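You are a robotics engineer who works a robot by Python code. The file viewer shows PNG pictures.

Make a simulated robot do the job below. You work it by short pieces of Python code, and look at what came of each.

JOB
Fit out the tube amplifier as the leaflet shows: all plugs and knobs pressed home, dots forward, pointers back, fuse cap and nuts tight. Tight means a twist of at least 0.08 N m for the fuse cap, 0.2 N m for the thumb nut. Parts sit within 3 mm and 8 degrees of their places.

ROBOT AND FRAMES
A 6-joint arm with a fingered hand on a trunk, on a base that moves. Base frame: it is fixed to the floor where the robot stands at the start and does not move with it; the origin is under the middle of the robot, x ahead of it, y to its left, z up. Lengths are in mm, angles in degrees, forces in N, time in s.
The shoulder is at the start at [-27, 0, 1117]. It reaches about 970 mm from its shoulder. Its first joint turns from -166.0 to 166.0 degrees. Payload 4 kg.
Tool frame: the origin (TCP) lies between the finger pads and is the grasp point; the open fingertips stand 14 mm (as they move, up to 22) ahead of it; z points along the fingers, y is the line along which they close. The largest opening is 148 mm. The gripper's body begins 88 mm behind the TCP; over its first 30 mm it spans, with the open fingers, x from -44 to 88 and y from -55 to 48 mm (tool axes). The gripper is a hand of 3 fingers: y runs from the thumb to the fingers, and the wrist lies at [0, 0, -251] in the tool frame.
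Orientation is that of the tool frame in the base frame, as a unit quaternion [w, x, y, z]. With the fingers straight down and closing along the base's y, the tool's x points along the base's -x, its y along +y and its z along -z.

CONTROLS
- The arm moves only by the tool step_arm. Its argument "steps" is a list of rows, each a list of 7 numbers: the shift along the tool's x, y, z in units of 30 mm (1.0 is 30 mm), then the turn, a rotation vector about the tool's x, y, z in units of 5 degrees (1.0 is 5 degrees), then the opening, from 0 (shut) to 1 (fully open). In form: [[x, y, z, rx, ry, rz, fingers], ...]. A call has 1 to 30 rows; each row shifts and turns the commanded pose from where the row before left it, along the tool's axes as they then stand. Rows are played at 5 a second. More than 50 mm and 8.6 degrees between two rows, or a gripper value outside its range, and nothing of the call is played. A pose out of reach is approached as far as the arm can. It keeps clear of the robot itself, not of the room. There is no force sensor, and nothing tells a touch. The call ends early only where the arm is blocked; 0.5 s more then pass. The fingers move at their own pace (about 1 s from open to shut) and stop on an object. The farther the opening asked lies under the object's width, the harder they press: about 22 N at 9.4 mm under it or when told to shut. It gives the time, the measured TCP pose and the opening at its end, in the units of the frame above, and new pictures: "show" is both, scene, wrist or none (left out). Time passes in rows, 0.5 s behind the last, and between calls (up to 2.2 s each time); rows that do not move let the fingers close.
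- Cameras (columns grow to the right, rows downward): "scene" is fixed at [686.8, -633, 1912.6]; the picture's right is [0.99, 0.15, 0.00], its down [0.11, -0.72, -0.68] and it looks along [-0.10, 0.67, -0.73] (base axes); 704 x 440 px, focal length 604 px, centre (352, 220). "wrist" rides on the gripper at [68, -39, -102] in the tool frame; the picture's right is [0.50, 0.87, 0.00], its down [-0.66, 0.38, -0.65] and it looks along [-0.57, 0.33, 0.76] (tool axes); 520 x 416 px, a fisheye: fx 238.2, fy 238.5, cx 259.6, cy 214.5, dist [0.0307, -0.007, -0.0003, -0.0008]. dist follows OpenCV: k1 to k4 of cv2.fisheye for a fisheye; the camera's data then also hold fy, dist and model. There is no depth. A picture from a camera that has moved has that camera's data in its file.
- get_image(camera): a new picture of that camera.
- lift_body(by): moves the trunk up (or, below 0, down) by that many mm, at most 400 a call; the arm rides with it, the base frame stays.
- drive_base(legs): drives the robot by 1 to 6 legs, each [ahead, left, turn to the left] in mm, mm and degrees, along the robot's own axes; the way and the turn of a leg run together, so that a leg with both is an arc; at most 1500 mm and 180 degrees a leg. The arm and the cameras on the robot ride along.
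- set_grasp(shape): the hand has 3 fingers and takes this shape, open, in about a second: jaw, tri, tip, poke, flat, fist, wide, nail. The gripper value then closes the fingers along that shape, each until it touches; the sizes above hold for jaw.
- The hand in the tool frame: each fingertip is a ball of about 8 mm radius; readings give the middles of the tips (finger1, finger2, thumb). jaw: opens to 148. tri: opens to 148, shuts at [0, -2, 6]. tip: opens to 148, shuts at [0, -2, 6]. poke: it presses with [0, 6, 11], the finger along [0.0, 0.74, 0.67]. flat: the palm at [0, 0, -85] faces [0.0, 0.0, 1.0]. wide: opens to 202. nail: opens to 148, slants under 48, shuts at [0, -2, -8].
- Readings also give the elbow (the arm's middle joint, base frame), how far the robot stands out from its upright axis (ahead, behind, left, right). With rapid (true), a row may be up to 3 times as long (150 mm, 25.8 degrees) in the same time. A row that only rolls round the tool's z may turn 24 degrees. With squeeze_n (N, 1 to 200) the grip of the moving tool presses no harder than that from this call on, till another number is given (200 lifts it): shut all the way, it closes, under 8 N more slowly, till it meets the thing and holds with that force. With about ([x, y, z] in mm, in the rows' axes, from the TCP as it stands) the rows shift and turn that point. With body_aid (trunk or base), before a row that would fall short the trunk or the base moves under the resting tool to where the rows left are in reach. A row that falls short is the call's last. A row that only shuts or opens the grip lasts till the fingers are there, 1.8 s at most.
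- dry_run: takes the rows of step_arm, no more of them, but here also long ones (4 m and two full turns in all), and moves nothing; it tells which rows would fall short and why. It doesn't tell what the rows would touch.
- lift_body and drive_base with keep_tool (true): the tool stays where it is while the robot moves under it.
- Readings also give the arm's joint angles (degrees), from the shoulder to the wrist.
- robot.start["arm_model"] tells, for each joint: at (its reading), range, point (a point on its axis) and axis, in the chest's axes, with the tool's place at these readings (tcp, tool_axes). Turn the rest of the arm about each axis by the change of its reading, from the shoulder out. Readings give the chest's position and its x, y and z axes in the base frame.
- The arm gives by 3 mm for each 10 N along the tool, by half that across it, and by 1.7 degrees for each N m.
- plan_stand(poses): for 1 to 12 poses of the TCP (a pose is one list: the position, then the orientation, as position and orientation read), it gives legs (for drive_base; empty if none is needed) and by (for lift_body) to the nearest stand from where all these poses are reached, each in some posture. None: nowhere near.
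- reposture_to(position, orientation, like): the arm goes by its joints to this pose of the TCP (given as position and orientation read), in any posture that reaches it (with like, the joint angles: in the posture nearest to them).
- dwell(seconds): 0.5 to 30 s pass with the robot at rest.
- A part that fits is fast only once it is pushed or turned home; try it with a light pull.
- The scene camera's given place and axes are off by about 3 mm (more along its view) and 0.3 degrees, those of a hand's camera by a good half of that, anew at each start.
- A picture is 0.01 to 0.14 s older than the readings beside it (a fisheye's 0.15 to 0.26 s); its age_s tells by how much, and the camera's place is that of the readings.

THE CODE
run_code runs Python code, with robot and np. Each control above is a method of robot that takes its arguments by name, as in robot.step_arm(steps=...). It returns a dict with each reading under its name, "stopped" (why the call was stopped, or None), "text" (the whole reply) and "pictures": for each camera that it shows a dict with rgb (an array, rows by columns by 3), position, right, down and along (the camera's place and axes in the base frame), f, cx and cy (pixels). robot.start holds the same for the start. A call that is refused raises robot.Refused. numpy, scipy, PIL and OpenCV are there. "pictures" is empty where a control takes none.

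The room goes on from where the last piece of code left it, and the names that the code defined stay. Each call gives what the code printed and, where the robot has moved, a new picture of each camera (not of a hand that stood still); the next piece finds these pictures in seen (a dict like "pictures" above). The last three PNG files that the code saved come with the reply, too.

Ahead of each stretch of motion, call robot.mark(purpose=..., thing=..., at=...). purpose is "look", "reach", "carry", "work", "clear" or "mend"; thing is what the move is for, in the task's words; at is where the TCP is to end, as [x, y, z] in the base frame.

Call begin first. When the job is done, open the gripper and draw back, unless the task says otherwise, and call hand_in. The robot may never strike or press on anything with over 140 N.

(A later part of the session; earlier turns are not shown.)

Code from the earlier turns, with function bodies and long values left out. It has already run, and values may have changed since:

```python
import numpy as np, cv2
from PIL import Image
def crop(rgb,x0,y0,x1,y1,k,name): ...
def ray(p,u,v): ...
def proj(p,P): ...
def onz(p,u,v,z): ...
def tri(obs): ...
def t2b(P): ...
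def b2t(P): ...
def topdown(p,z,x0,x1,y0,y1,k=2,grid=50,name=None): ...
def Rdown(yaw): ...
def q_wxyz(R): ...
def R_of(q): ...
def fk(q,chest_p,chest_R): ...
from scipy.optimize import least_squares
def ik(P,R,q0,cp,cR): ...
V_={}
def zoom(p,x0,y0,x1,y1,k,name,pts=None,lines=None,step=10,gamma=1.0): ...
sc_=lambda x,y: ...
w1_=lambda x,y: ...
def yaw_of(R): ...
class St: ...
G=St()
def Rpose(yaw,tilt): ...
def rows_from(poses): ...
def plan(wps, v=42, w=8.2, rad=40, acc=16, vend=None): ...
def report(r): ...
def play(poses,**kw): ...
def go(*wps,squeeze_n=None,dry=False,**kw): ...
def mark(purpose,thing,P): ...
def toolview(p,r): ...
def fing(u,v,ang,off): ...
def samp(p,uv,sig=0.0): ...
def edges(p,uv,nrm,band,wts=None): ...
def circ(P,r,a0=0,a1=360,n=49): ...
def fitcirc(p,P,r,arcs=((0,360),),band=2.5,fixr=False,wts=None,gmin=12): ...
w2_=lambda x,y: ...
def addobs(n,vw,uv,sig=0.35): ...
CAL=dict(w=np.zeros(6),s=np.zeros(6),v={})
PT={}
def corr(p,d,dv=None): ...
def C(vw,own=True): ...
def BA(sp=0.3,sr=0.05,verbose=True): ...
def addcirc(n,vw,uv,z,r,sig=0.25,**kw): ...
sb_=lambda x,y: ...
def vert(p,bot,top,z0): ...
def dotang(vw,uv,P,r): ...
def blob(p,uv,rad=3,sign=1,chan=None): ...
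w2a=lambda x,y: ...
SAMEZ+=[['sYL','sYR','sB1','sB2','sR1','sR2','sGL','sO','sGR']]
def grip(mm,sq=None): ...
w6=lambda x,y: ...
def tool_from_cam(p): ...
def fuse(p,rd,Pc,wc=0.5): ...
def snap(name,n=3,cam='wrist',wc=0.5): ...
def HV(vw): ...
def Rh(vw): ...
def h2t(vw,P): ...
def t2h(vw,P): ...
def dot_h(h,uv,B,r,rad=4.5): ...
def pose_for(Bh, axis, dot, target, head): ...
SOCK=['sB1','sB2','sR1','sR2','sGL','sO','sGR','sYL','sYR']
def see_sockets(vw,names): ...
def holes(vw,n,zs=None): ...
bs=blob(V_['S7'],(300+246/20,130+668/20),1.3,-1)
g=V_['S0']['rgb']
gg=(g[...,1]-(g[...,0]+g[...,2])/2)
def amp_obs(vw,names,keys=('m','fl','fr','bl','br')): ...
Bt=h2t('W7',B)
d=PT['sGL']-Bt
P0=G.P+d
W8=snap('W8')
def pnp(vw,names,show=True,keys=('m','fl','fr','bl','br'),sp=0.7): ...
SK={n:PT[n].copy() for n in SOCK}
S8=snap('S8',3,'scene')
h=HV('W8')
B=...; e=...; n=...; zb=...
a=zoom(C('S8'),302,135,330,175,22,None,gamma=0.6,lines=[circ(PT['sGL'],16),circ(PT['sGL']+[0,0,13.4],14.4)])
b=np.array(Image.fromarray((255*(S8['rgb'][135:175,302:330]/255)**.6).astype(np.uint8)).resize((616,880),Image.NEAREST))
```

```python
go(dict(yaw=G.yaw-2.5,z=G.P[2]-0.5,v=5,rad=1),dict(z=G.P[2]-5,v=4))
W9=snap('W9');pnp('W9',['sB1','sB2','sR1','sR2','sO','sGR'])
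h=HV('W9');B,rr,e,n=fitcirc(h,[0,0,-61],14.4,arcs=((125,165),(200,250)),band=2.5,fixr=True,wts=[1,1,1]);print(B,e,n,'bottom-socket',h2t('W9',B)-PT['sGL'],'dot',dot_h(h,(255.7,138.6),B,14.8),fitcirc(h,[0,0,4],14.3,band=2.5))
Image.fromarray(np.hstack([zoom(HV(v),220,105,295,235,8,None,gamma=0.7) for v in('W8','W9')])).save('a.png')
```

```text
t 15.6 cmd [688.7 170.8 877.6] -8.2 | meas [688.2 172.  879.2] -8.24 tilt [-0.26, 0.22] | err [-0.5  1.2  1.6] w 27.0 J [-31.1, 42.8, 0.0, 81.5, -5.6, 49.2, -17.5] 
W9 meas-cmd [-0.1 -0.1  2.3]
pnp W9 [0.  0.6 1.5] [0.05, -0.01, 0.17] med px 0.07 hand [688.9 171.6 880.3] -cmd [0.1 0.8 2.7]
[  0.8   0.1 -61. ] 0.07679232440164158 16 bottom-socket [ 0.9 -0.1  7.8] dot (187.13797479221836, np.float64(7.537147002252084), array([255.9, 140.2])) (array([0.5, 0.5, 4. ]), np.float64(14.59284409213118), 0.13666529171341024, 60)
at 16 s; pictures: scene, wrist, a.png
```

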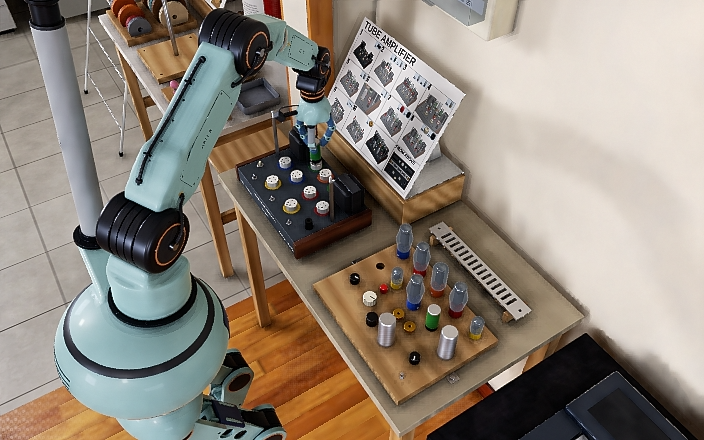

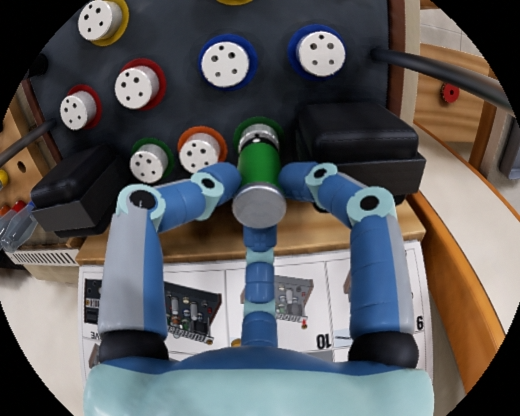

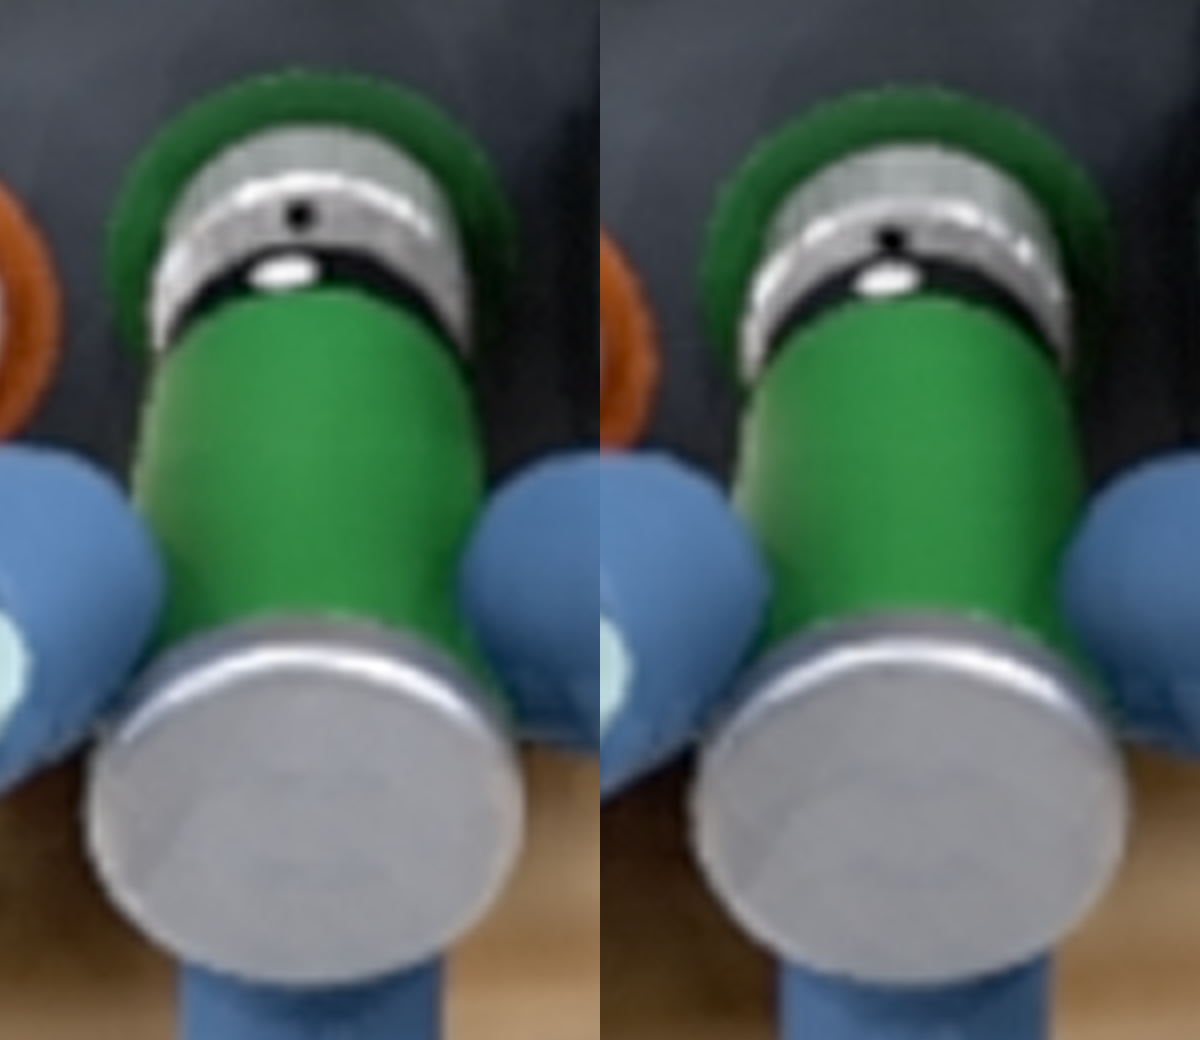

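```python
go(dict(z=G.P[2]-13,v=5))
W10=snap('W10',wc=0);pnp('W10',['sB1','sB2','sR1','sR2','sO','sGR'])
h=HV('W10');T=fitcirc(h,[0,0,4],14.3,band=3);print(T,G.r['fingertips'])
c=C('W10');B,rr,e,n=fitcirc(c,PT['sGL'],14.4,arcs=((120,160),(195,245)),band=2.5,fixr=True,wts=[1,1,1]);print('base on socket plane',B-PT['sGL'],e,n)
S10=snap('S10',3,'scene')
Image.fromarray(np.hstack([zoom(HV(v),220,105,295,245,7,None,gamma=0.7) for v in('W9','W10')])).save('a.png')
zoom(C('S10'),302,135,330,175,22,'b.png',gamma=0.6,lines=[circ(PT['sGL'],14.4)])
```

```text
t 16.4 cmd [688.7 170.8 864.6] -8.2 | meas [688.2 170.9 874.6] -8.12 tilt [0.23, 0.1] | err [-0.5  0.1 10. ] w 27.5 J [-30.8, 43.4, 0.0, 81.8, -5.2, 48.1, -18.0] 
W10 meas-cmd [-0.5 -0.6  9.5]
pnp W10 [ 0.6  0.9 -0.4] [-0.05, -0.2, -0.03] med px 0.08 hand [689.  170.7 873.9] -cmd [ 0.3 -0.   9.3]
(array([1.2, 0.2, 4. ]), np.float64(14.71586490736787), 0.1294244803834847, 60) [[16.1, 10.1, 4.4], [-16.4, 9.5, 4.9], [-0.3, -20.8, 5.0]]
base on socket plane [0.3 0.  0. ] 0.11486364327678508 16
at 16 s; pictures: scene, wrist, a.png, b.png
```

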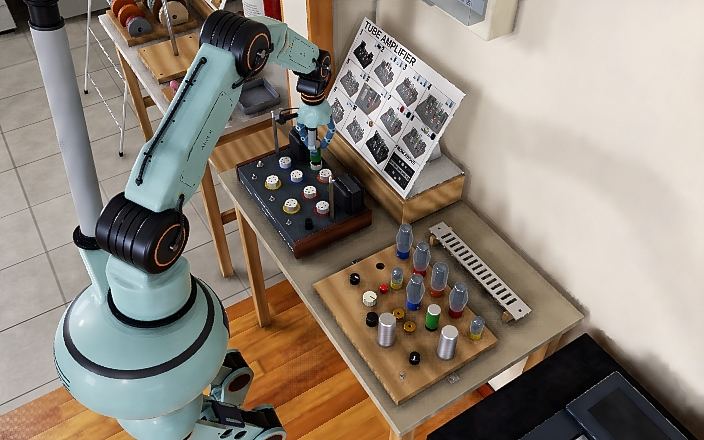

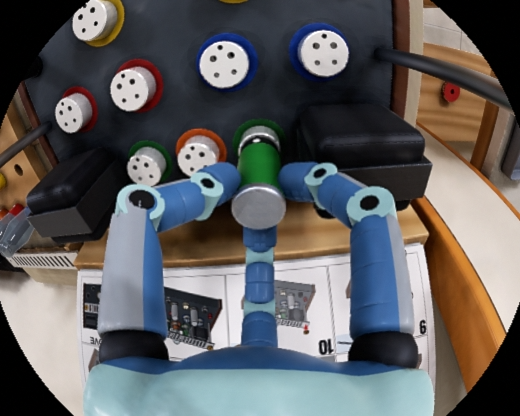

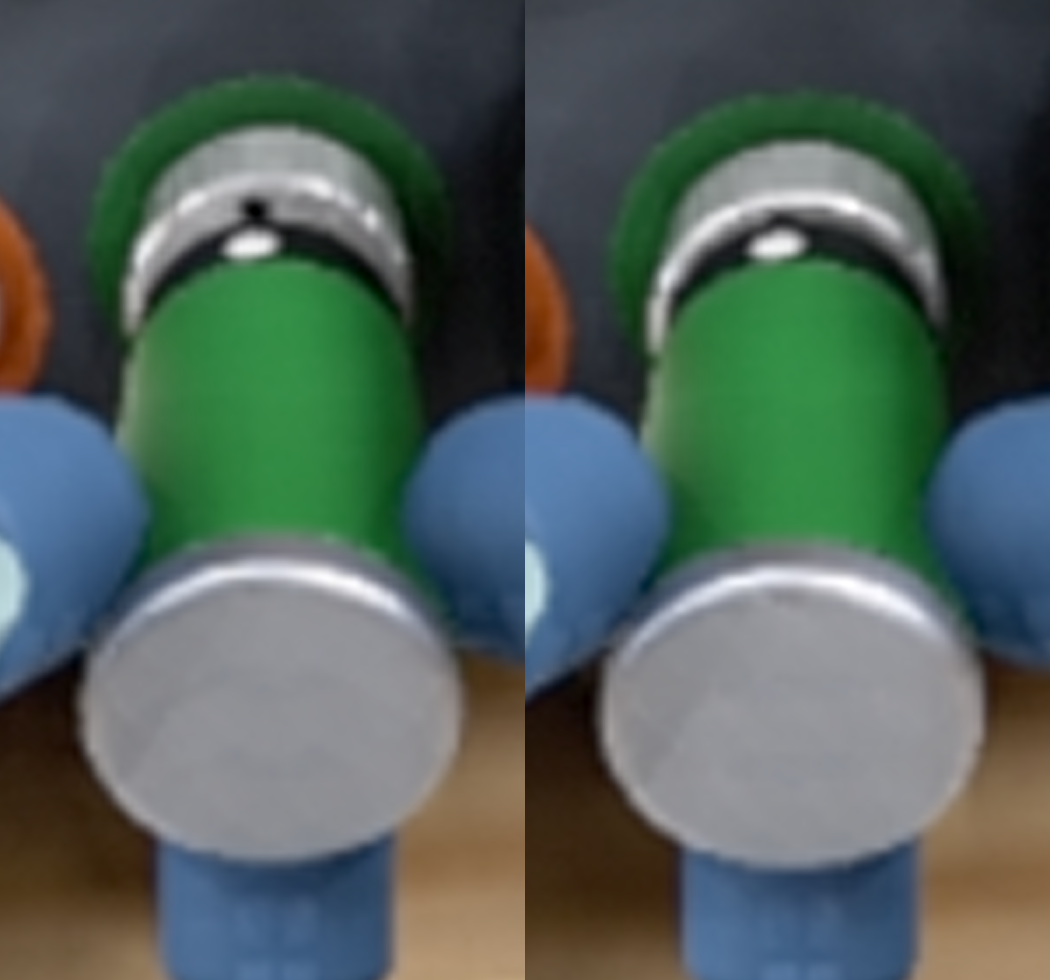

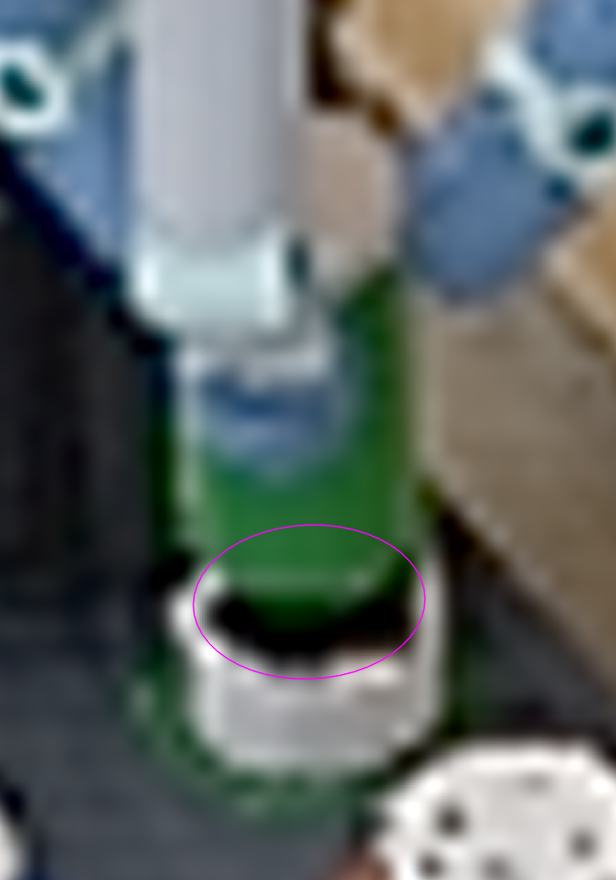

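```python
print(t2h('W10',PT['sGL']),t2h('W10',PT['sGL']+[0,0,66]))
a=zoom(C('W10'),234,122,284,158,14,None,gamma=0.8);b=zoom(C('W9'),234,122,284,158,14,None,gamma=0.8)
c_=zoom(C('W3'),234,122,284,158,14,None,gamma=0.6);d=zoom(C('W10'),234,122,284,158,14,None,gamma=0.8,lines=[circ(PT['sGL'],16),circ(PT['sGL'],14),circ(PT['sGL']+[-11.7,0,0],1.4)])
Image.fromarray(np.vstack([np.hstack([a,b]),np.hstack([d,c_])])).save('a.png')
for vw in('W8','W9','W10'):
    for ang in(180,150,210):
        rs=np.arange(18,9,-0.5);P=PT['sGL']+np.stack([rs*np.cos(np.radians(ang)),rs*np.sin(np.radians(ang)),0*rs],1)
        print(vw,ang,samp(C(vw),proj(C(vw),t2b(P))).mean(1).round().astype(int))
print(rs)
```

```text
[ -0.6   0.6 -62.4] [-0.6  0.7  3.6]
W8 180 [135 135 134 152 198 236 244 216 166 108  58  22   3   1  11  29  53  81]
W8 150 [117 118 116 127 165 207 218 193 152 118 102 101 107 111 111 114 111  86]
W8 210 [114 120 122 130 148 167 173 162 142 129 127 130 133 132 124 111  88  53]
W9 180 [133 134 133 138 155 172 174 159 130  95  56  23   2  -3   1   6  16  44]
W9 150 [133 131 132 150 184 217 225 197 146 107  95  98 103 102  80  48  25  13]
W9 210 [102 102  95 102 142 195 209 183 155 143 139 134 125 104  74  43  18  12]
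W10 180 [130 129 129 137 158 185 204 186 125  64  26  15  34  80 136 187 222 231]
W10 150 [115 115 115 128 173 235 259 214 136  85  61  41  25  17  15  15  14  11]
W10 210 [103 103 100 119 167 208 214 184 138  95  60  32  15  12  12   9   8  17]
[18.  17.5 17.  16.5 16.  15.5 15.  14.5 14.  13.5 13.  12.5 12.  11.5 11.  10.5 10.   9.5]
at 16 s; pictures: a.png
```

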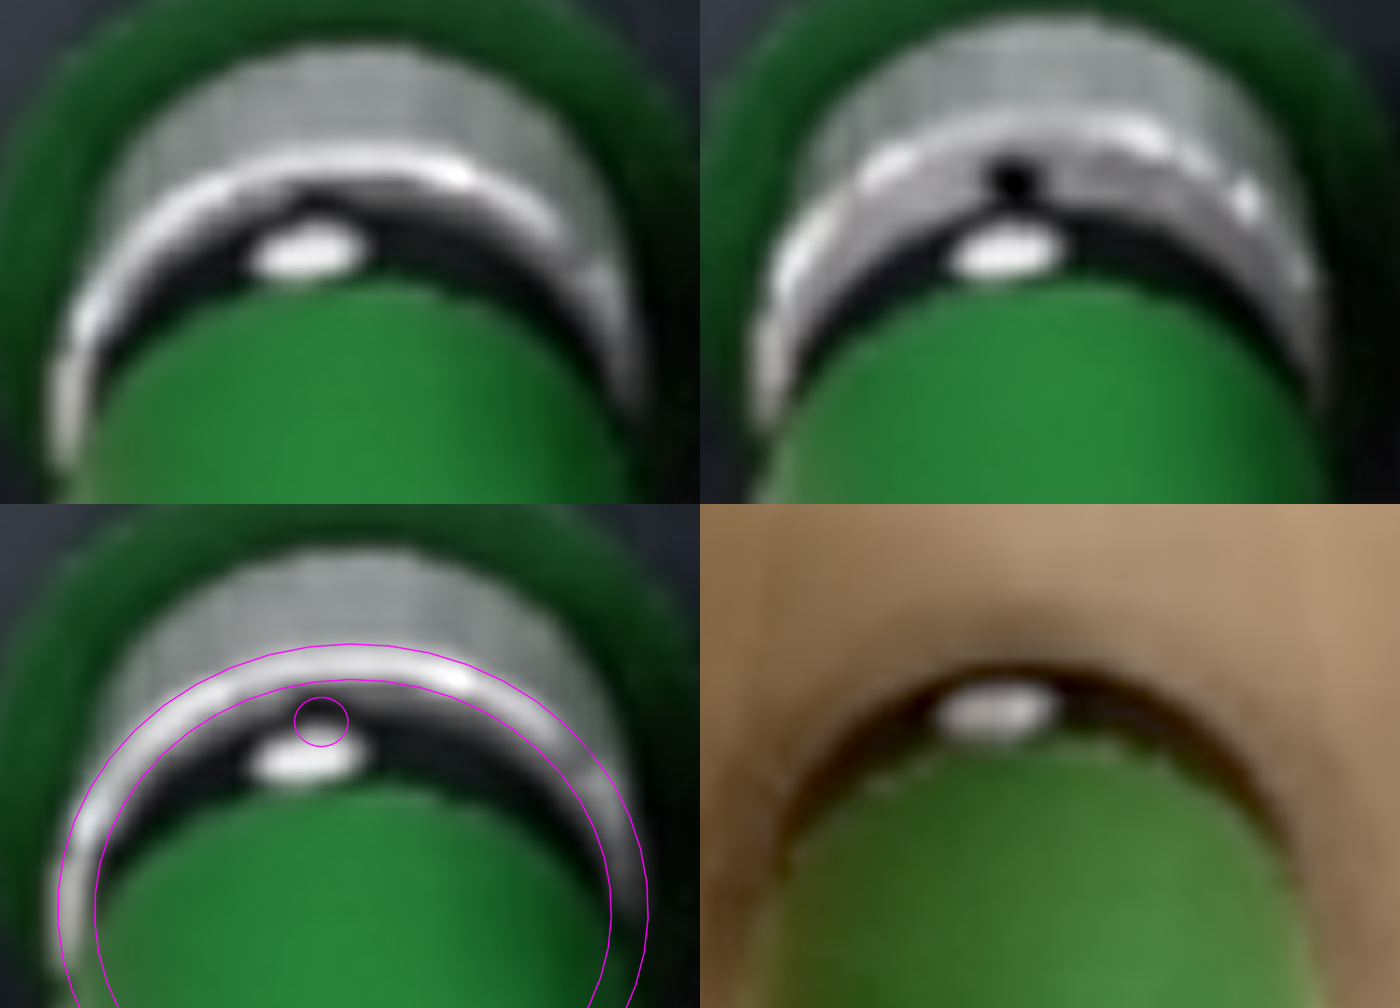

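```python
go(dict(z=G.P[2]-5,v=3),squeeze_n=24)
W11=snap('W11',wc=0);pnp('W11',['sB1','sB2','sR1','sR2','sO','sGR'])
print(fitcirc(HV('W11'),[1,0,4],14.3,band=3),G.r['fingertips'])
for vw in('W10','W11'):
    for ang in(180,150,210):
        rs=np.arange(18,9,-0.5);P=PT['sGL']+np.stack([rs*np.cos(np.radians(ang)),rs*np.sin(np.radians(ang)),0*rs],1)
        print(vw,ang,samp(C(vw),proj(C(vw),t2b(P))).mean(1).round().astype(int))
    print(b2t(onz(C(vw),*blob(C(vw),(256,140),4.5,1),819.5))-PT['sGL'])
Image.fromarray(np.hstack([zoom(HV(v),225,115,292,245,8,None,gamma=0.7) for v in('W10','W11')])).save('a.png')
```

```text
t 17.1 cmd [688.7 170.8 859.6] -8.2 | meas [689.  169.4 872.8] -8.12 tilt [0.63, 0.22] | err [ 0.3 -1.4 13.2] w 28.2 J [-30.6, 43.5, 0.0, 81.8, -4.7, 47.8, -18.6] 
W11 meas-cmd [-0.5 -2.  13.1]
pnp W11 [ 0.8  1.2 -1.7] [0.03, -0.1, -0.01] med px 0.07 hand [689.2 169.8 871.1] -cmd [ 0.5 -1.  11.4]
(array([ 1.6, -1.1,  4. ]), np.float64(14.782334207104654), 0.1321513910428628, 60) [[16.3, 9.8, 3.5], [-15.5, 7.5, 3.8], [-0.3, -20.8, 5.0]]
W10 180 [130 129 129 137 158 185 204 186 125  64  26  15  34  80 136 187 222 231]
W10 150 [115 115 115 128 173 235 259 214 136  85  61  41  25  17  15  15  14  11]
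W10 210 [103 103 100 119 167 208 214 184 138  95  60  32  15  12  12   9   8  17]
[-13.1  -0.4   8. ]
W11 180 [145 146 151 167 198 235 251 208 122  54  33  62 119 183 234 247 208 125]
W11 150 [107 108 110 137 206 264 264 209 131  73  39  21  15  17  17  16  18  36]
W11 210 [111 113 114 132 178 218 212 162  94  38  14  12  15  14  11  21  43  58]
[-14.   -0.6   8. ]
at 17 s; pictures: scene, wrist, a.png
```

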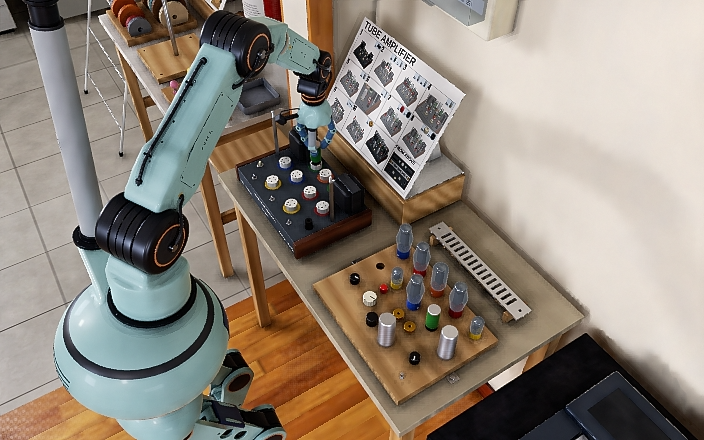

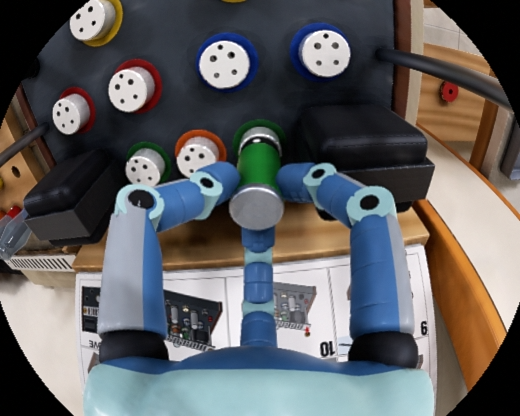

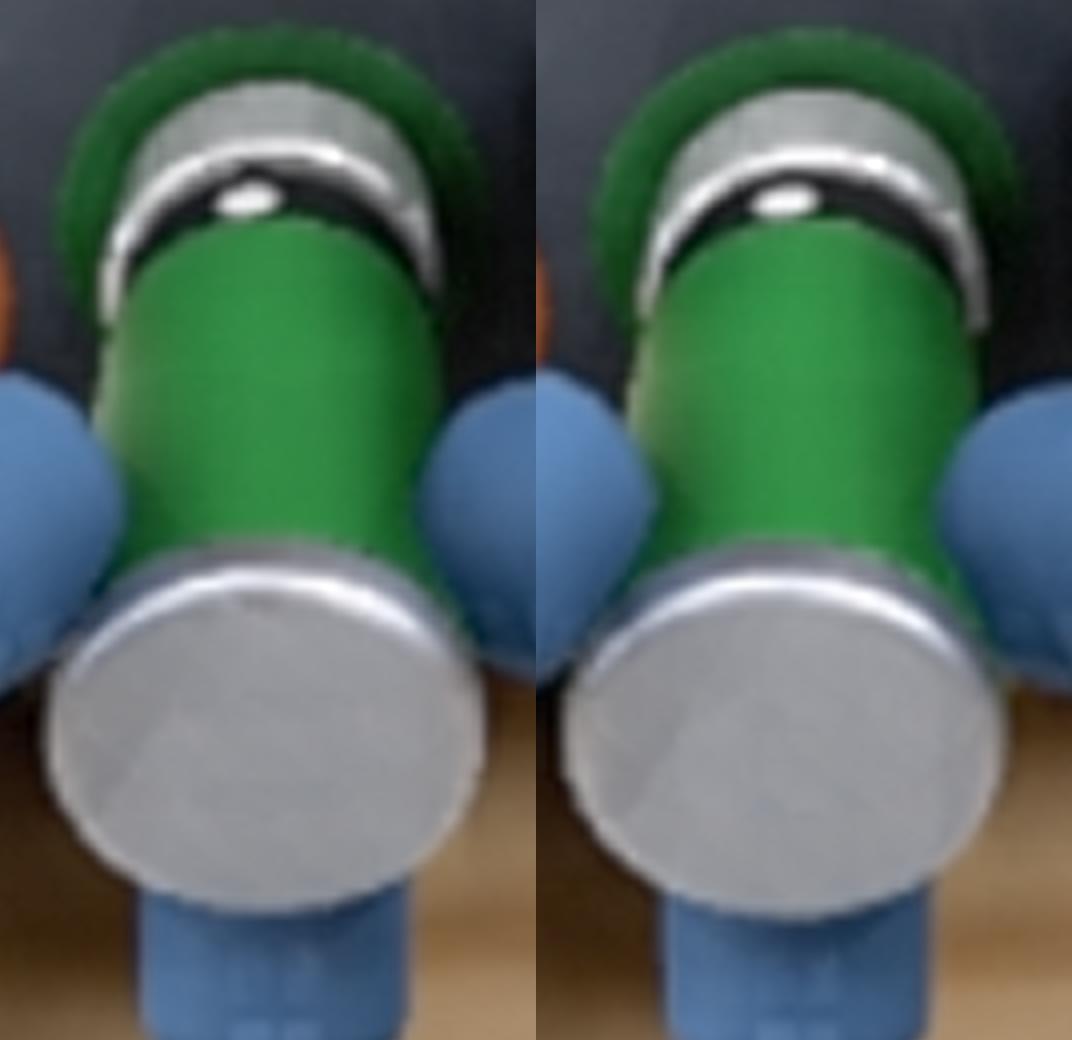

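```python
print(t2h('W11',PT['sGL']),t2h('W11',PT['sGL']+[0,0,66]))
go(dict(z=877.5,v=8))
W12=snap('W12',wc=0);pnp('W12',['sB1','sB2','sR1','sR2','sO','sGR'])
print(fitcirc(HV('W12'),[0,0,4],14.3,band=3),t2h('W12',PT['sGL']+[0,0,66]),G.r['fingertips'])
for vw in('W11','W12'):
    for ang in(180,150,210):
        rs=np.arange(18,9,-0.5);P=PT['sGL']+np.stack([rs*np.cos(np.radians(ang)),rs*np.sin(np.radians(ang)),0*rs],1)
        print(vw,ang,samp(C(vw),proj(C(vw),t2b(P))).mean(1).round().astype(int))
    print(b2t(onz(C(vw),*blob(C(vw),(256,139),4.5,1),819.5))-PT['sGL'])
Image.fromarray(np.hstack([zoom(HV(v),225,115,292,245,8,None,gamma=0.7) for v in('W11','W12')])).save('a.png')
```

```text
[ -0.7   1.  -59.6] [-0.9  1.7  6.4]
t 18.1 cmd [688.7 170.8 877.5] -8.2 | meas [689.6 168.8 874.6] -8.01 tilt [-0.15, 0.72] | err [ 0.9 -2.  -2.9] w 27.5 J [-30.8, 43.2, 0.0, 81.6, -5.2, 48.9, -18.3] 
W12 meas-cmd [ 0.4 -1.7 -2.9]
pnp W12 [-0.   0.9 -2.2] [0.07, 0.0, -0.02] med px 0.07 hand [689.2 170.  872.4] -cmd [ 0.5 -0.7 -5.1]
(array([ 0.2, -0.8,  4. ]), np.float64(14.660841284519623), 0.13578746196381847, 60) [-0.9  1.4  5.1] [[15.8, 10.2, 4.6], [-14.8, 8.9, 4.7], [-0.3, -20.8, 5.0]]
W11 180 [145 146 151 167 198 235 251 208 122  54  33  62 119 183 234 247 208 125]
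W11 150 [107 108 110 137 206 264 264 209 131  73  39  21  15  17  17  16  18  36]
W11 210 [111 113 114 132 178 218 212 162  94  38  14  12  15  14  11  21  43  58]
[-16.6  -0.1   8. ]
W12 180 [134 134 138 154 191 236 257 213 125  55  35  66 123 182 223 224 178 105]
W12 150 [123 126 127 145 192 244 252 202 138  88  49  23  14  16  17  16  19  38]
W12 210 [113 117 123 146 181 206 201 164 106  51  20  15  15  13  16  32  52  59]
[-16.9   0.3   8. ]
at 18 s; pictures: scene, wrist, a.png
```

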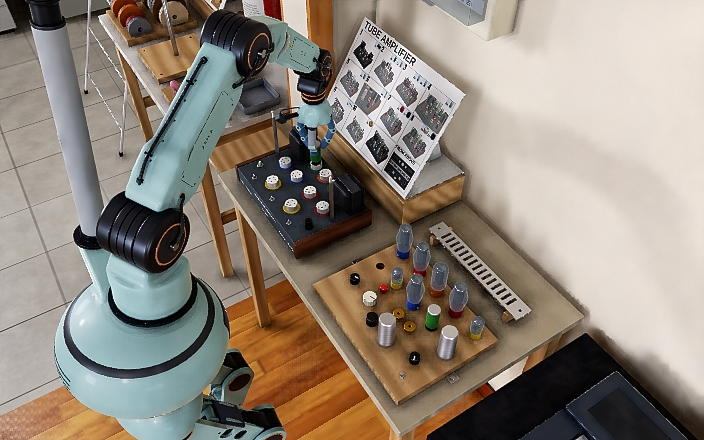

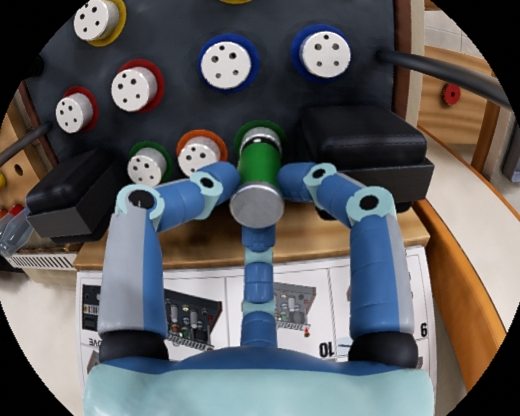

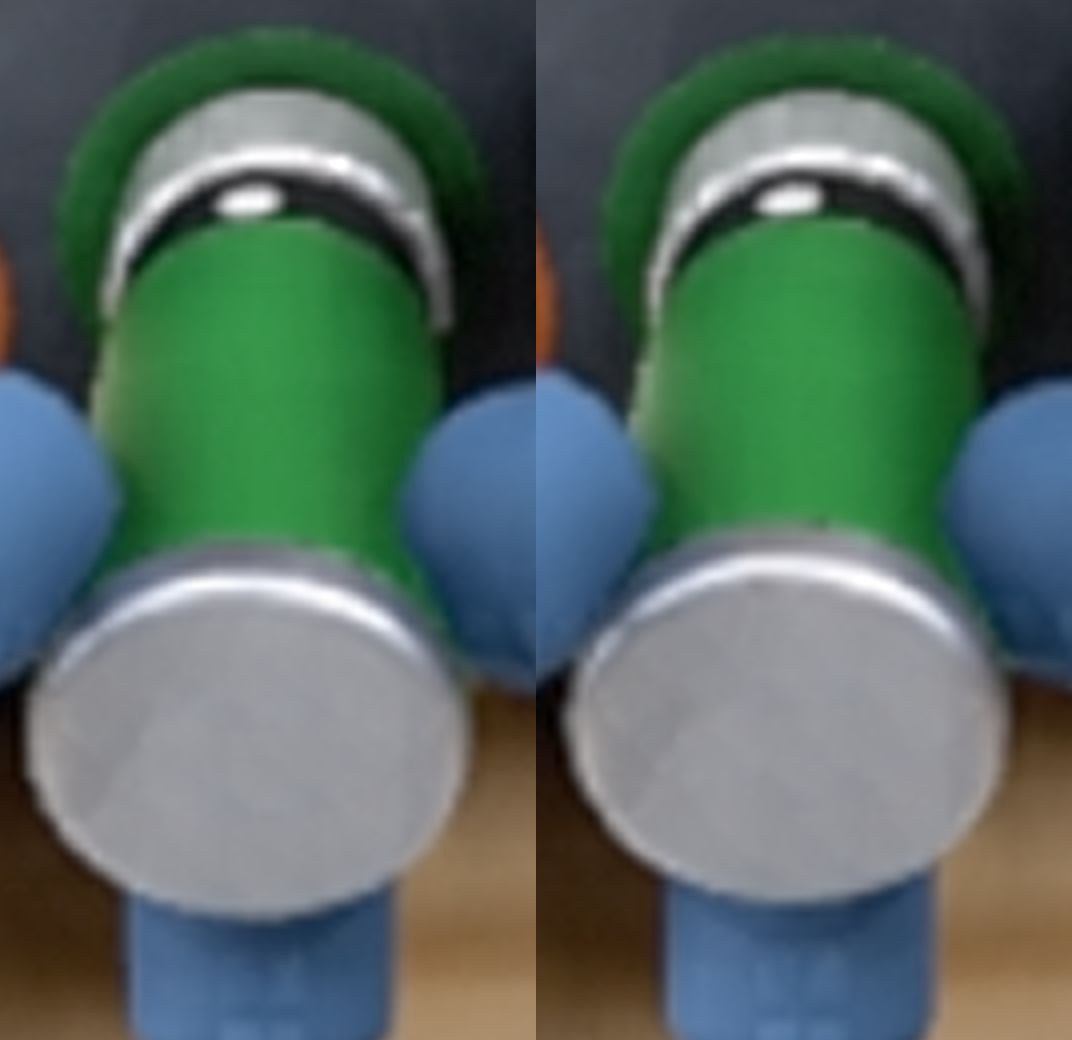

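```python
for nm,u,v,a in [('f1 kn',369,203,30),('f1 d',319.5,172.5,30),('th kn',143,201,-90),('th d',207,181,-90)]: print(nm,fing(u,v,a,9))
ZT=758.0;ZS=811.5
PROF={'tube':[(0,15.5),(22,15.5),(35,17),(65,21),(88,15),(100,14),(108,9)],'rect':[(0,16),(22,16),(35,19),(85,19),(100,12)],'green':[(0,14.6),(67,14.6)],'yel':[(0,13.5),(55,13.5),(63,6)],'shield':[(0,18),(83,18)],
 'post':[(0,5),(156,5)],'cream':[(0,16),(17,16)],'bk':[(0,12),(19,12)],'cap':[(0,14),(22,14)],'jewel':[(0,9),(16,9)],'nut':[(0,14),(14,14)],'fuse':[(0,3),(16,3)],'sock':[(0,16),(19,16)],'fh':[(0,9),(28,9)]}
WORLD={'blueA':('tube',[725,-187.5,ZT]),'redA':('tube',[725,-256,ZT]),'rect':('rect',[725,-324.5,ZT]),'redB':('tube',[725,-393,ZT]),'yelB':('yel',[725,-461.5,ZT]),
 'yelA':('yel',[658,-256,ZT]),'blueB':('tube',[657.5,-324.5,ZT]),'greenB':('green',[657.2,-393.3,ZT]),'shA':('shield',[549.7,-367,ZT]),'shB':('shield',[640,-462.4,ZT]),
 'cream':('cream',[578.7,-260,ZT]),'bkA':('bk',[582,-193,ZT]),'bkB':('bk',[572,-441,ZT]),'cap':('cap',[550,-311,ZT]),'jewel':('jewel',[621.5,-253.5,ZT]),'nutA':('nut',[608.5,-332.5,ZT]),'nutB':('nut',[609.4,-373.7,ZT]),'fuse':('fuse',[525.5,-461,ZT]),
 'greenA':('green',[688.7,171.4,ZS]),'postL':('post',[621,270,794]),'postR':('post',[620,-27,794]),'fh':('fh',[560.3,-14.6,793])}
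for n in SOCK: WORLD[n]=('sock',[*SK[n][:2],792.5])
BOX={'trL':([660,203,790],[728,275,862]),'trR':([660,-35,790],[728,40,862]),'deck':([495,-45,740],[720,288,793]),'tray':([483,-503,740],[760,-150,758]),'stand':([765,-110,740],[975,340,825])}
def hand_sph(P,yaw,opening):
    rt=opening/2+8;kn=min(55+(rt-20)*0.25,66);di=min(rt+17,77) if rt<60 else 77;S=[]
    ch=np.array([[38,86],[kn,45],[di,14],[rt,-5]])
    for a in(0,120,240):
        e=np.array([np.cos(np.radians(yaw+a)),np.sin(np.radians(yaw+a))])
        for i in range(3):
            for t in np.linspace(0,1,7): q=ch[i]*(1-t)+ch[i+1]*t;S.append([*(q[0]*e),q[1],(10,10,10-2*t)[i]])
    for a in range(0,360,20):
        for rr,zz in((40,97),(42,115),(20,97)): S.append([rr*np.cos(np.radians(a)),rr*np.sin(np.radians(a)),zz,11])
    e=-np.array([np.cos(np.radians(yaw)),np.sin(np.radians(yaw))])
    S+= [[*(86*e),107,21],[*(65*e),120,15]]
    S=np.array(S);S[:,:3]+=P;return S
def clearance(P,yaw,opening,skip=(),k=3):
    S=hand_sph(np.asarray(P,float),yaw,opening);out=[]
    for n,(kind,Q) in WORLD.items():
        if n in skip: continue
        pr_=np.array(PROF[kind],float);zz=np.linspace(0,pr_[-1,0],40);rr=np.interp(zz,pr_[:,0],pr_[:,1])
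        dr=np.maximum(np.hypot(S[:,0]-Q[0],S[:,1]-Q[1])[:,None]-rr,0);d=np.hypot(dr,(S[:,2]-Q[2])[:,None]-zz).min(1)-S[:,3];out.append((round(float(d.min()),1),n))
    for n,(lo,hi) in BOX.items():
        if n in skip: continue
        d=np.linalg.norm(np.maximum(np.maximum(np.array(lo)-S[:,:3],S[:,:3]-np.array(hi)),0),axis=1)-S[:,3];out.append((round(float(d.min()),1),n))
    return sorted(out)[:k]
def pathclear(ps,skip=(),opening=None):
    pts=[(G.P,G.yaw,G.open)]+[(p[0],p[1],p[3]) for p in ps];res=[]
    for a,b in zip(pts[:-1],pts[1:]):
        for t in(0.33,0.67,1):
            P=a[0]*(1-t)+b[0]*t;c=clearance(P,a[1]*(1-t)+b[1]*t,opening or 148*(a[2]*(1-t)+b[2]*t),skip,1)[0];res.append((c[0],c[1],np.round(P).tolist()))
    return min(res)
print('dotB',dotang('W1',w1_(440,608),PT['greenB'],15))
for y in(-105,-95,-85,-75,-65): print(y,clearance([657.2,-393.3,821],y,42,['greenB']))
print(clearance(G.P,G.yaw,44,['greenA']))
zoom(C('W1'),185,120,225,170,16,'a.png',gamma=0.7,lines=[circ([657.2,-393.3,766],14.5)])
```

```text
f1 kn (np.float64(47.1), np.float64(-41.5))
f1 d (np.float64(34.5), np.float64(-11.7))
th kn (np.float64(51.6), np.float64(-43.3))
th d (np.float64(32.6), np.float64(-17.4))
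dotB (106.2, 773.6)
-105 [(-4.6, 'shB'), (-3.2, 'redB'), (19.8, 'blueB')]
-95 [(-3.1, 'shB'), (4.1, 'redB'), (23.4, 'rect')]
-85 [(1.9, 'shB'), (11.3, 'redB'), (18.9, 'rect')]
-75 [(9.2, 'shB'), (17.1, 'rect'), (18.7, 'redB')]
-65 [(12.0, 'blueB'), (17.4, 'shB'), (18.6, 'rect')]
[(3.4, 'trL'), (50.2, 'postL'), (54.4, 'sGL')]
at 18 s; pictures: a.png
```

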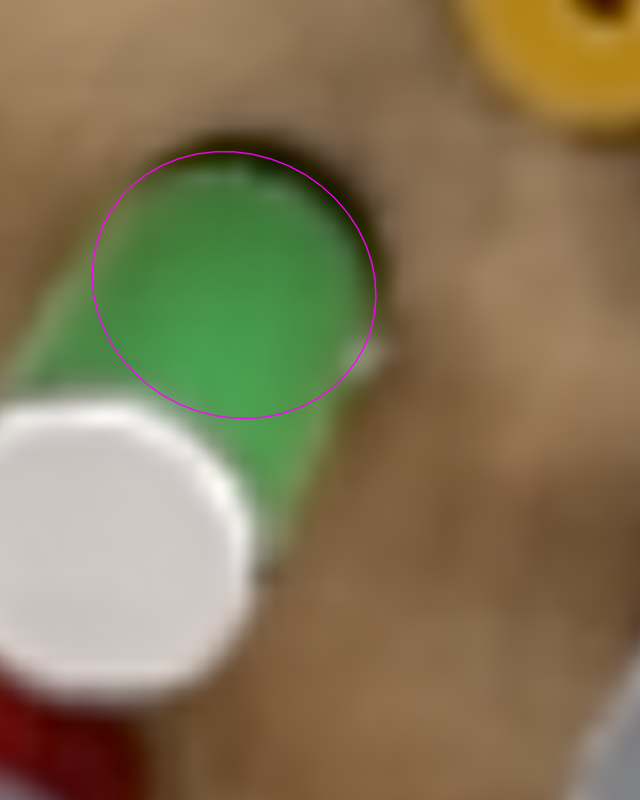

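```python
for z in(856,860,864):
    print(z,[b2t(onz(C('W6'),*w6(*uv),z))[:2] for uv in[(817,350),(1030,352),(822,428),(1026,424),(193,438),(330,415),(217,487),(355,470)]])
def boxl(lo,hi,z): return np.array([[lo[0],lo[1],z],[hi[0],lo[1],z],[hi[0],hi[1],z],[lo[0],hi[1],z],[lo[0],lo[1],z]],float)
def dens(L,n=12): return np.concatenate([np.linspace(a,b,n) for a,b in zip(L[:-1],L[1:])])
Ls=[dens(boxl([676,208],[706,276],860)),dens(boxl([676,-34],[706,34],860))]
zoom(C('W6'),60,80,420,220,3.6,'a.png',gamma=0.5,lines=Ls);zoom(C('W10'),20,90,440,260,3.1,'b.png',gamma=0.5,lines=Ls)
```

```text
856 [array([679.7, 203.9]), array([680.2, 282.8]), array([709.5, 206.8]), array([709.8, 288. ]), array([682.2, -47.1]), array([684.5,  27.3]), array([707.8, -47.8]), array([709.7,  28.5])]
860 [array([678.1, 203. ]), array([678.5, 280.3]), array([707.2, 205.9]), array([707.5, 285.4]), array([680.5, -42.7]), array([682.8,  30.2]), array([705.6, -43.3]), array([707.4,  31.3])]
864 [array([676.4, 202.2]), array([676.9, 277.8]), array([704.9, 205. ]), array([705.2, 282.7]), array([678.7, -38.3]), array([681. ,  33.1]), array([703.3, -38.9]), array([705.2,  34.2])]
at 18 s; pictures: a.png, b.png
```

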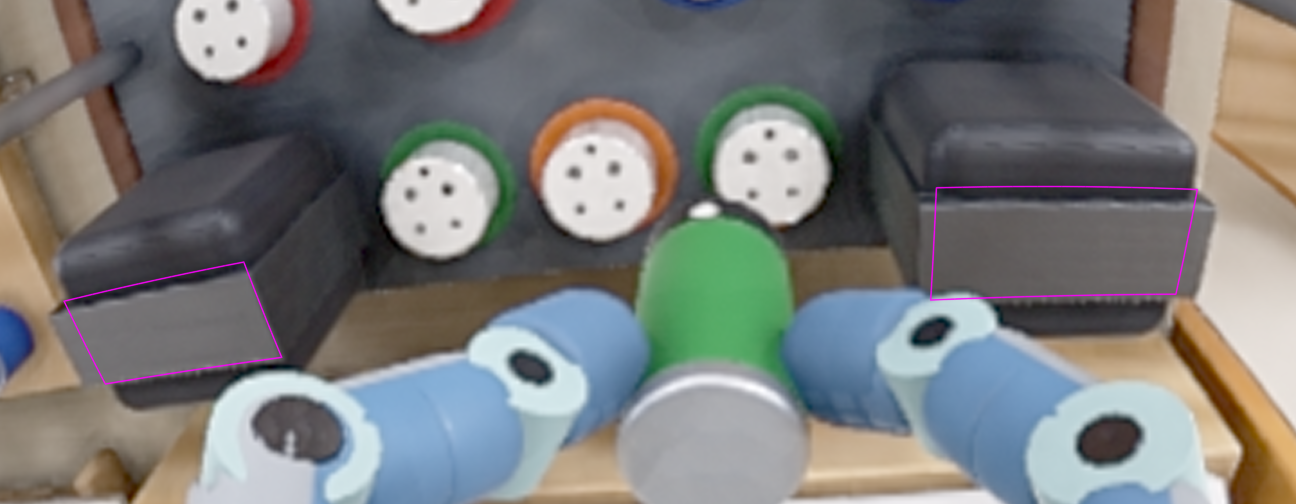

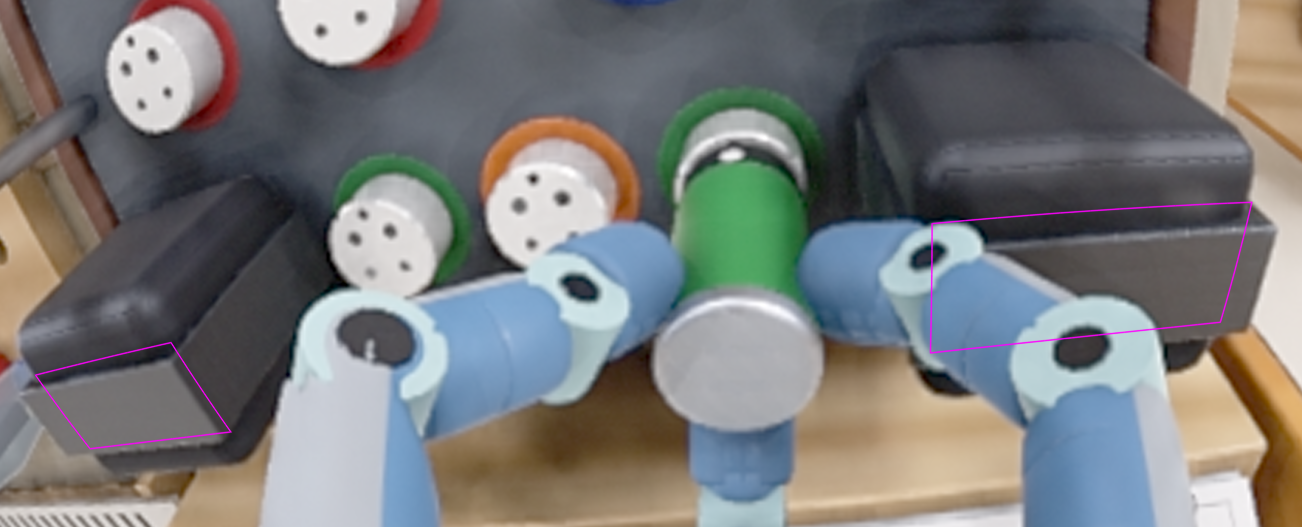

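```python
BOX['trL']=([664,204,790],[720,279,866]);BOX['trR']=([664,-37,790],[720,37,866])
def hand_sph(P,yaw,opening):
    rt=opening/2+8;kn=np.interp(rt,[8,21,30,82],[44,50,58,66]);di=np.interp(rt,[8,21,30,82],[24,34.5,44,77]);S=[]
    ch=np.array([[38,86],[kn,43],[di,13],[rt,-5]])
    for a in(0,120,240):
        e=np.array([np.cos(np.radians(yaw+a)),np.sin(np.radians(yaw+a))])
        for i in range(3):
            for t in np.linspace(0,1,7): q=ch[i]*(1-t)+ch[i+1]*t;S.append([*(q[0]*e),q[1],(10,10,9-t)[i]])
    for a in range(0,360,20):
        for rr,zz in((38,97),(40,115),(20,97)): S.append([rr*np.cos(np.radians(a)),rr*np.sin(np.radians(a)),zz,11])
    e=-np.array([np.cos(np.radians(yaw)),np.sin(np.radians(yaw))])
    S+= [[*(86*e),107,21],[*(65*e),120,15]]
    S=np.array(S);S[:,:3]+=P;return S
def release(z,mm,P=None):
    P=np.r_[G.P[:2],z] if P is None else np.array(P,float)
    return [(P,G.yaw,G.tilt,mm/148),(P,G.yaw,G.tilt,mm/148)]
def plan_from(pose,wps,**kw):
    sv=(G.P,G.yaw,G.tilt,G.open);G.P,G.yaw,G.tilt,G.open=pose
    try: return plan(wps,**kw)
    finally: G.P,G.yaw,G.tilt,G.open=sv
rel=release(874,34)
wps=[dict(z=892,v=20,rad=8),dict(P=[688,168,965],open=42,rad=50),dict(P=[675,-100,965],yaw=-50,rad=80),dict(P=[657.2,-393.3,925],yaw=-76,rad=40),dict(z=850,rad=10),dict(z=821.5,v=20)]
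ps=plan_from(rel[-1],wps);print(len(ps),pathclear(ps[3:],['greenA','greenB','trL']),clearance([688.5,71,871.5],16,29,['sGR']))
mark('clear','green capacitor',[688,170,892]);play(rel)
mark('reach','second green capacitor',[657.2,-393.3,821.5]);play(ps)
W13=snap('W13');zoom(HV('W13'),160,60,360,260,5.5,'a.png',gamma=0.8)
```

```text
20 (9.0, 'shB', [657.0, -393.0, 822.0]) [(1.8, 'trR'), (51.3, 'sO'), (55.0, 'greenA')]
t 18.8 cmd [688.7 170.8 874. ] -8.2 | meas [689.1 169.  874.8] -8.01 tilt [-0.14, 0.56] | err [ 0.4 -1.7  0.8] w 31.3 J [-30.9, 43.3, 0.0, 81.6, -5.2, 48.8, -18.1] 
t 23.2 cmd [ 657.2 -393.3  821.5] -76.0 | meas [ 657.6 -391.3  821.4] -75.78 tilt [-0.27, 0.52] | err [ 0.4  2.  -0.1] w 41.3 J [28.2, 43.2, 0.0, 93.2, 5.5, 37.0, -16.8] 
W13 meas-cmd [-0.1  0.7 -0.3]
at 23 s; pictures: scene, wrist, a.png
```

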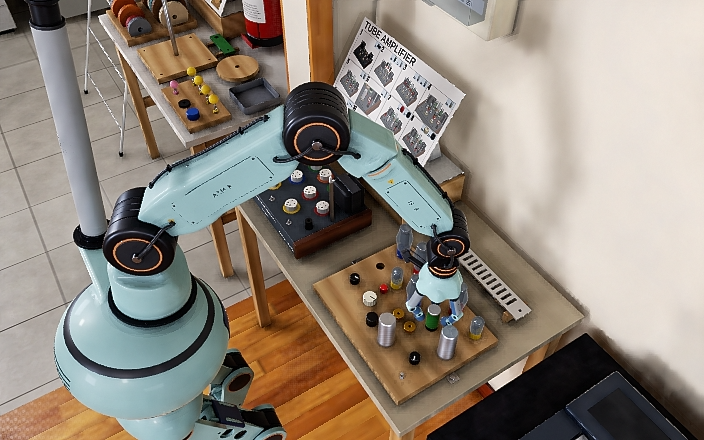

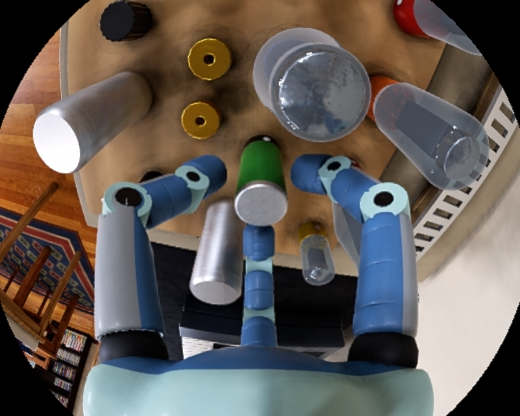

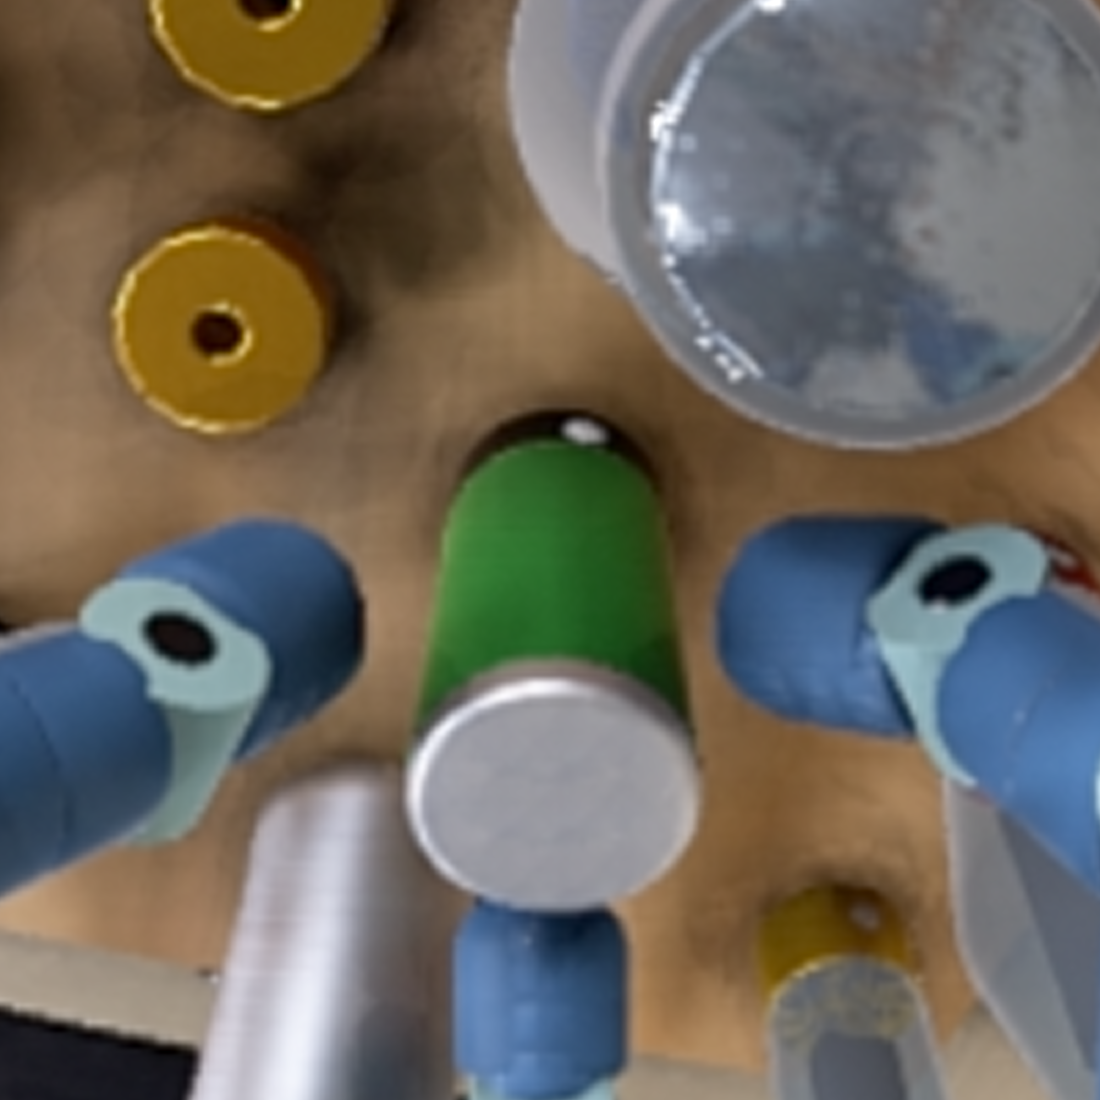

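```python
addcirc('greenB','W13',(260.5,204),824,14.3,0.6);addcirc('nutA','W13',(209,58),772,13.5);addcirc('nutB','W13',(199,119.5),772,13.5)
addcirc('shB','W13',(214,289),840,17,0.5);addcirc('shA','W13',(57,147),840,17,0.6)
for vw in('W6','W7'): amp_obs(vw,['sB1','sB2','sR1','sR2','sO','sGR'],keys=('m','bl','br'))
SAMEZ[-1]+=[n+k for n in SOCK for k in('m','bl','br')]
BA(0.45,0.06,verbose=SOCK+['greenB','nutA','nutB','shA','shB','cream','holeGA','fuse','fh'])
h=HV('W13');zb=t2h('W13',[657,-393,PT['holeGA'][2]])[2]
B,_,e,n=fitcirc(h,[0,1,zb],14.3,arcs=((110,150),(185,250)),band=2.5,fixr=True,wts=[1,1,1]);T=fitcirc(h,[0,1,zb+66],14.3,band=2.5)
print(B,e,T,dot_h(h,(266,138.5),B,14.7),h2t('W13',B))
print('yelB dot',dotang('W13',(160+865/5.5,60+913/5.5),[725,-461.5,0],13),'redB dot',dotang('W13',(160+1055/5.5,60+553/5.5),[725,-393,0],15.5))
```

```text
greenB W13 [ 658.6 -392.9  824. ] r 14.34 e 0.15 n 60
nutA W13 [ 610.5 -331.6  772. ] r 13.08 e 0.17 n 60
nutB W13 [ 611.2 -373.   772. ] r 13.10 e 0.15 n 60
shB W13 [ 643.3 -460.   840. ] r 18.36 e 0.32 n 51
shA W13 [ 551.  -367.2  840. ] r 16.33 e 0.07 n 60
wrist [0.26, -0.89, -1.0, 0.01, -0.0, -0.01] +- [0.47, 1.12, 1.26, 0.08, 0.08, 0.08]
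scene [-0.55, 1.38, -1.8, 0.06, 0.22, 0.0]
greenB [ 657.9 -393.   824.3] +- [0.5 0.4 1.8] W1:0.0 S0:0.1 W0:0.3 W13:0.1
shA [ 550.7 -367.1  840.1] +- [0.4 0.4 1.8] W1:0.1 S0:0.4 W0:0.6 W13:0.7
shB [ 641.9 -462.1  840. ] +- [0.6 0.5 1.8] W1:0.3 S0:0.3 W13:1.4
cream [ 579.3 -260.1  774.5] +- [0.4 0.3 1.8] W1:0.1 S0:0.3 W2:0.3 W0:0.5 W3:0.2 W5:0.1
nutA [ 609.8 -332.1  772. ] +- [0.4 0.4 2. ] W1:0.2 S0:0.1 W13:0.1
nutB [ 610.6 -373.5  772. ] +- [0.4 0.4 2. ] W1:0.1 S0:0.2 W13:0.0
fuse [ 526.6 -460.8  772.1] +- [0.8 0.7 2.7] S0:0.2 W1:0.2
sYL [556.6 174.1 811.8] +- [0.8 1.1 1.8] S0:0.1 W0:0.2 W2:0.1
sYR [556.5  69.6 811.9] +- [0.5 0.5 1.8] S0:0.0 W0:0.2 W2:0.4 W6:0.1
fh [560.7 -14.7 820.2] +- [0.5 0.6 1.8] W2:0.1 S0:0.5 W6:0.1
sB1 [620.8 223.4 811.8] +- [0.5 0.6 1.8] S0:0.0 W6:0.1 W7:0.1
sB2 [620.8 157.4 811.8] +- [0.4 0.5 1.8] S0:0.0 W6:0.1 W7:0.1
sR1 [620.6  85.4 811.8] +- [0.4 0.5 1.8] S0:0.1 W6:0.1 W7:0.1
sR2 [620.3  19.5 811.8] +- [0.4 0.6 1.8] S0:0.1 W6:0.1 W7:0.1
sGL [688.6 170.9 811.8] +- [0.5 0.5 1.8] S0:0.0 W6:0.0
sO [688.6 121.  811.8] +- [0.5 0.5 1.8] S0:0.1 W6:0.1 W7:0.1
sGR [688.5  71.2 811.8] +- [0.5 0.5 1.8] W6:0.0 W7:0.0
holeGA [ 658.9 -187.6  758. ] +- [0.5 0.5 1.9] W5:0.1 S5:0.2 W6:0.1
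{'W5': [0.05, 0.12, -0.21, 0.0, -0.0, 0.01], 'W6': [0.05, -0.19, -0.97, -0.0, -0.0, -0.01], 'W7': [-0.22, 0.34, 1.25, 0.0, -0.02, 0.03]}
[  0.2   1.7 -63.4] 0.06644518211210793 (array([0.5, 0.9, 2.6]), np.float64(14.366528604988064), 0.15949971225874401, 60) (168.2398220400026, np.float64(8.307753493069022), array([265.8, 138.6])) [ 658.  -393.1  758. ]
yelB dot (84.5, 765.5) redB dot (83.6, 764.1)
at 23 s; pictures: none, as the robot has not moved
```

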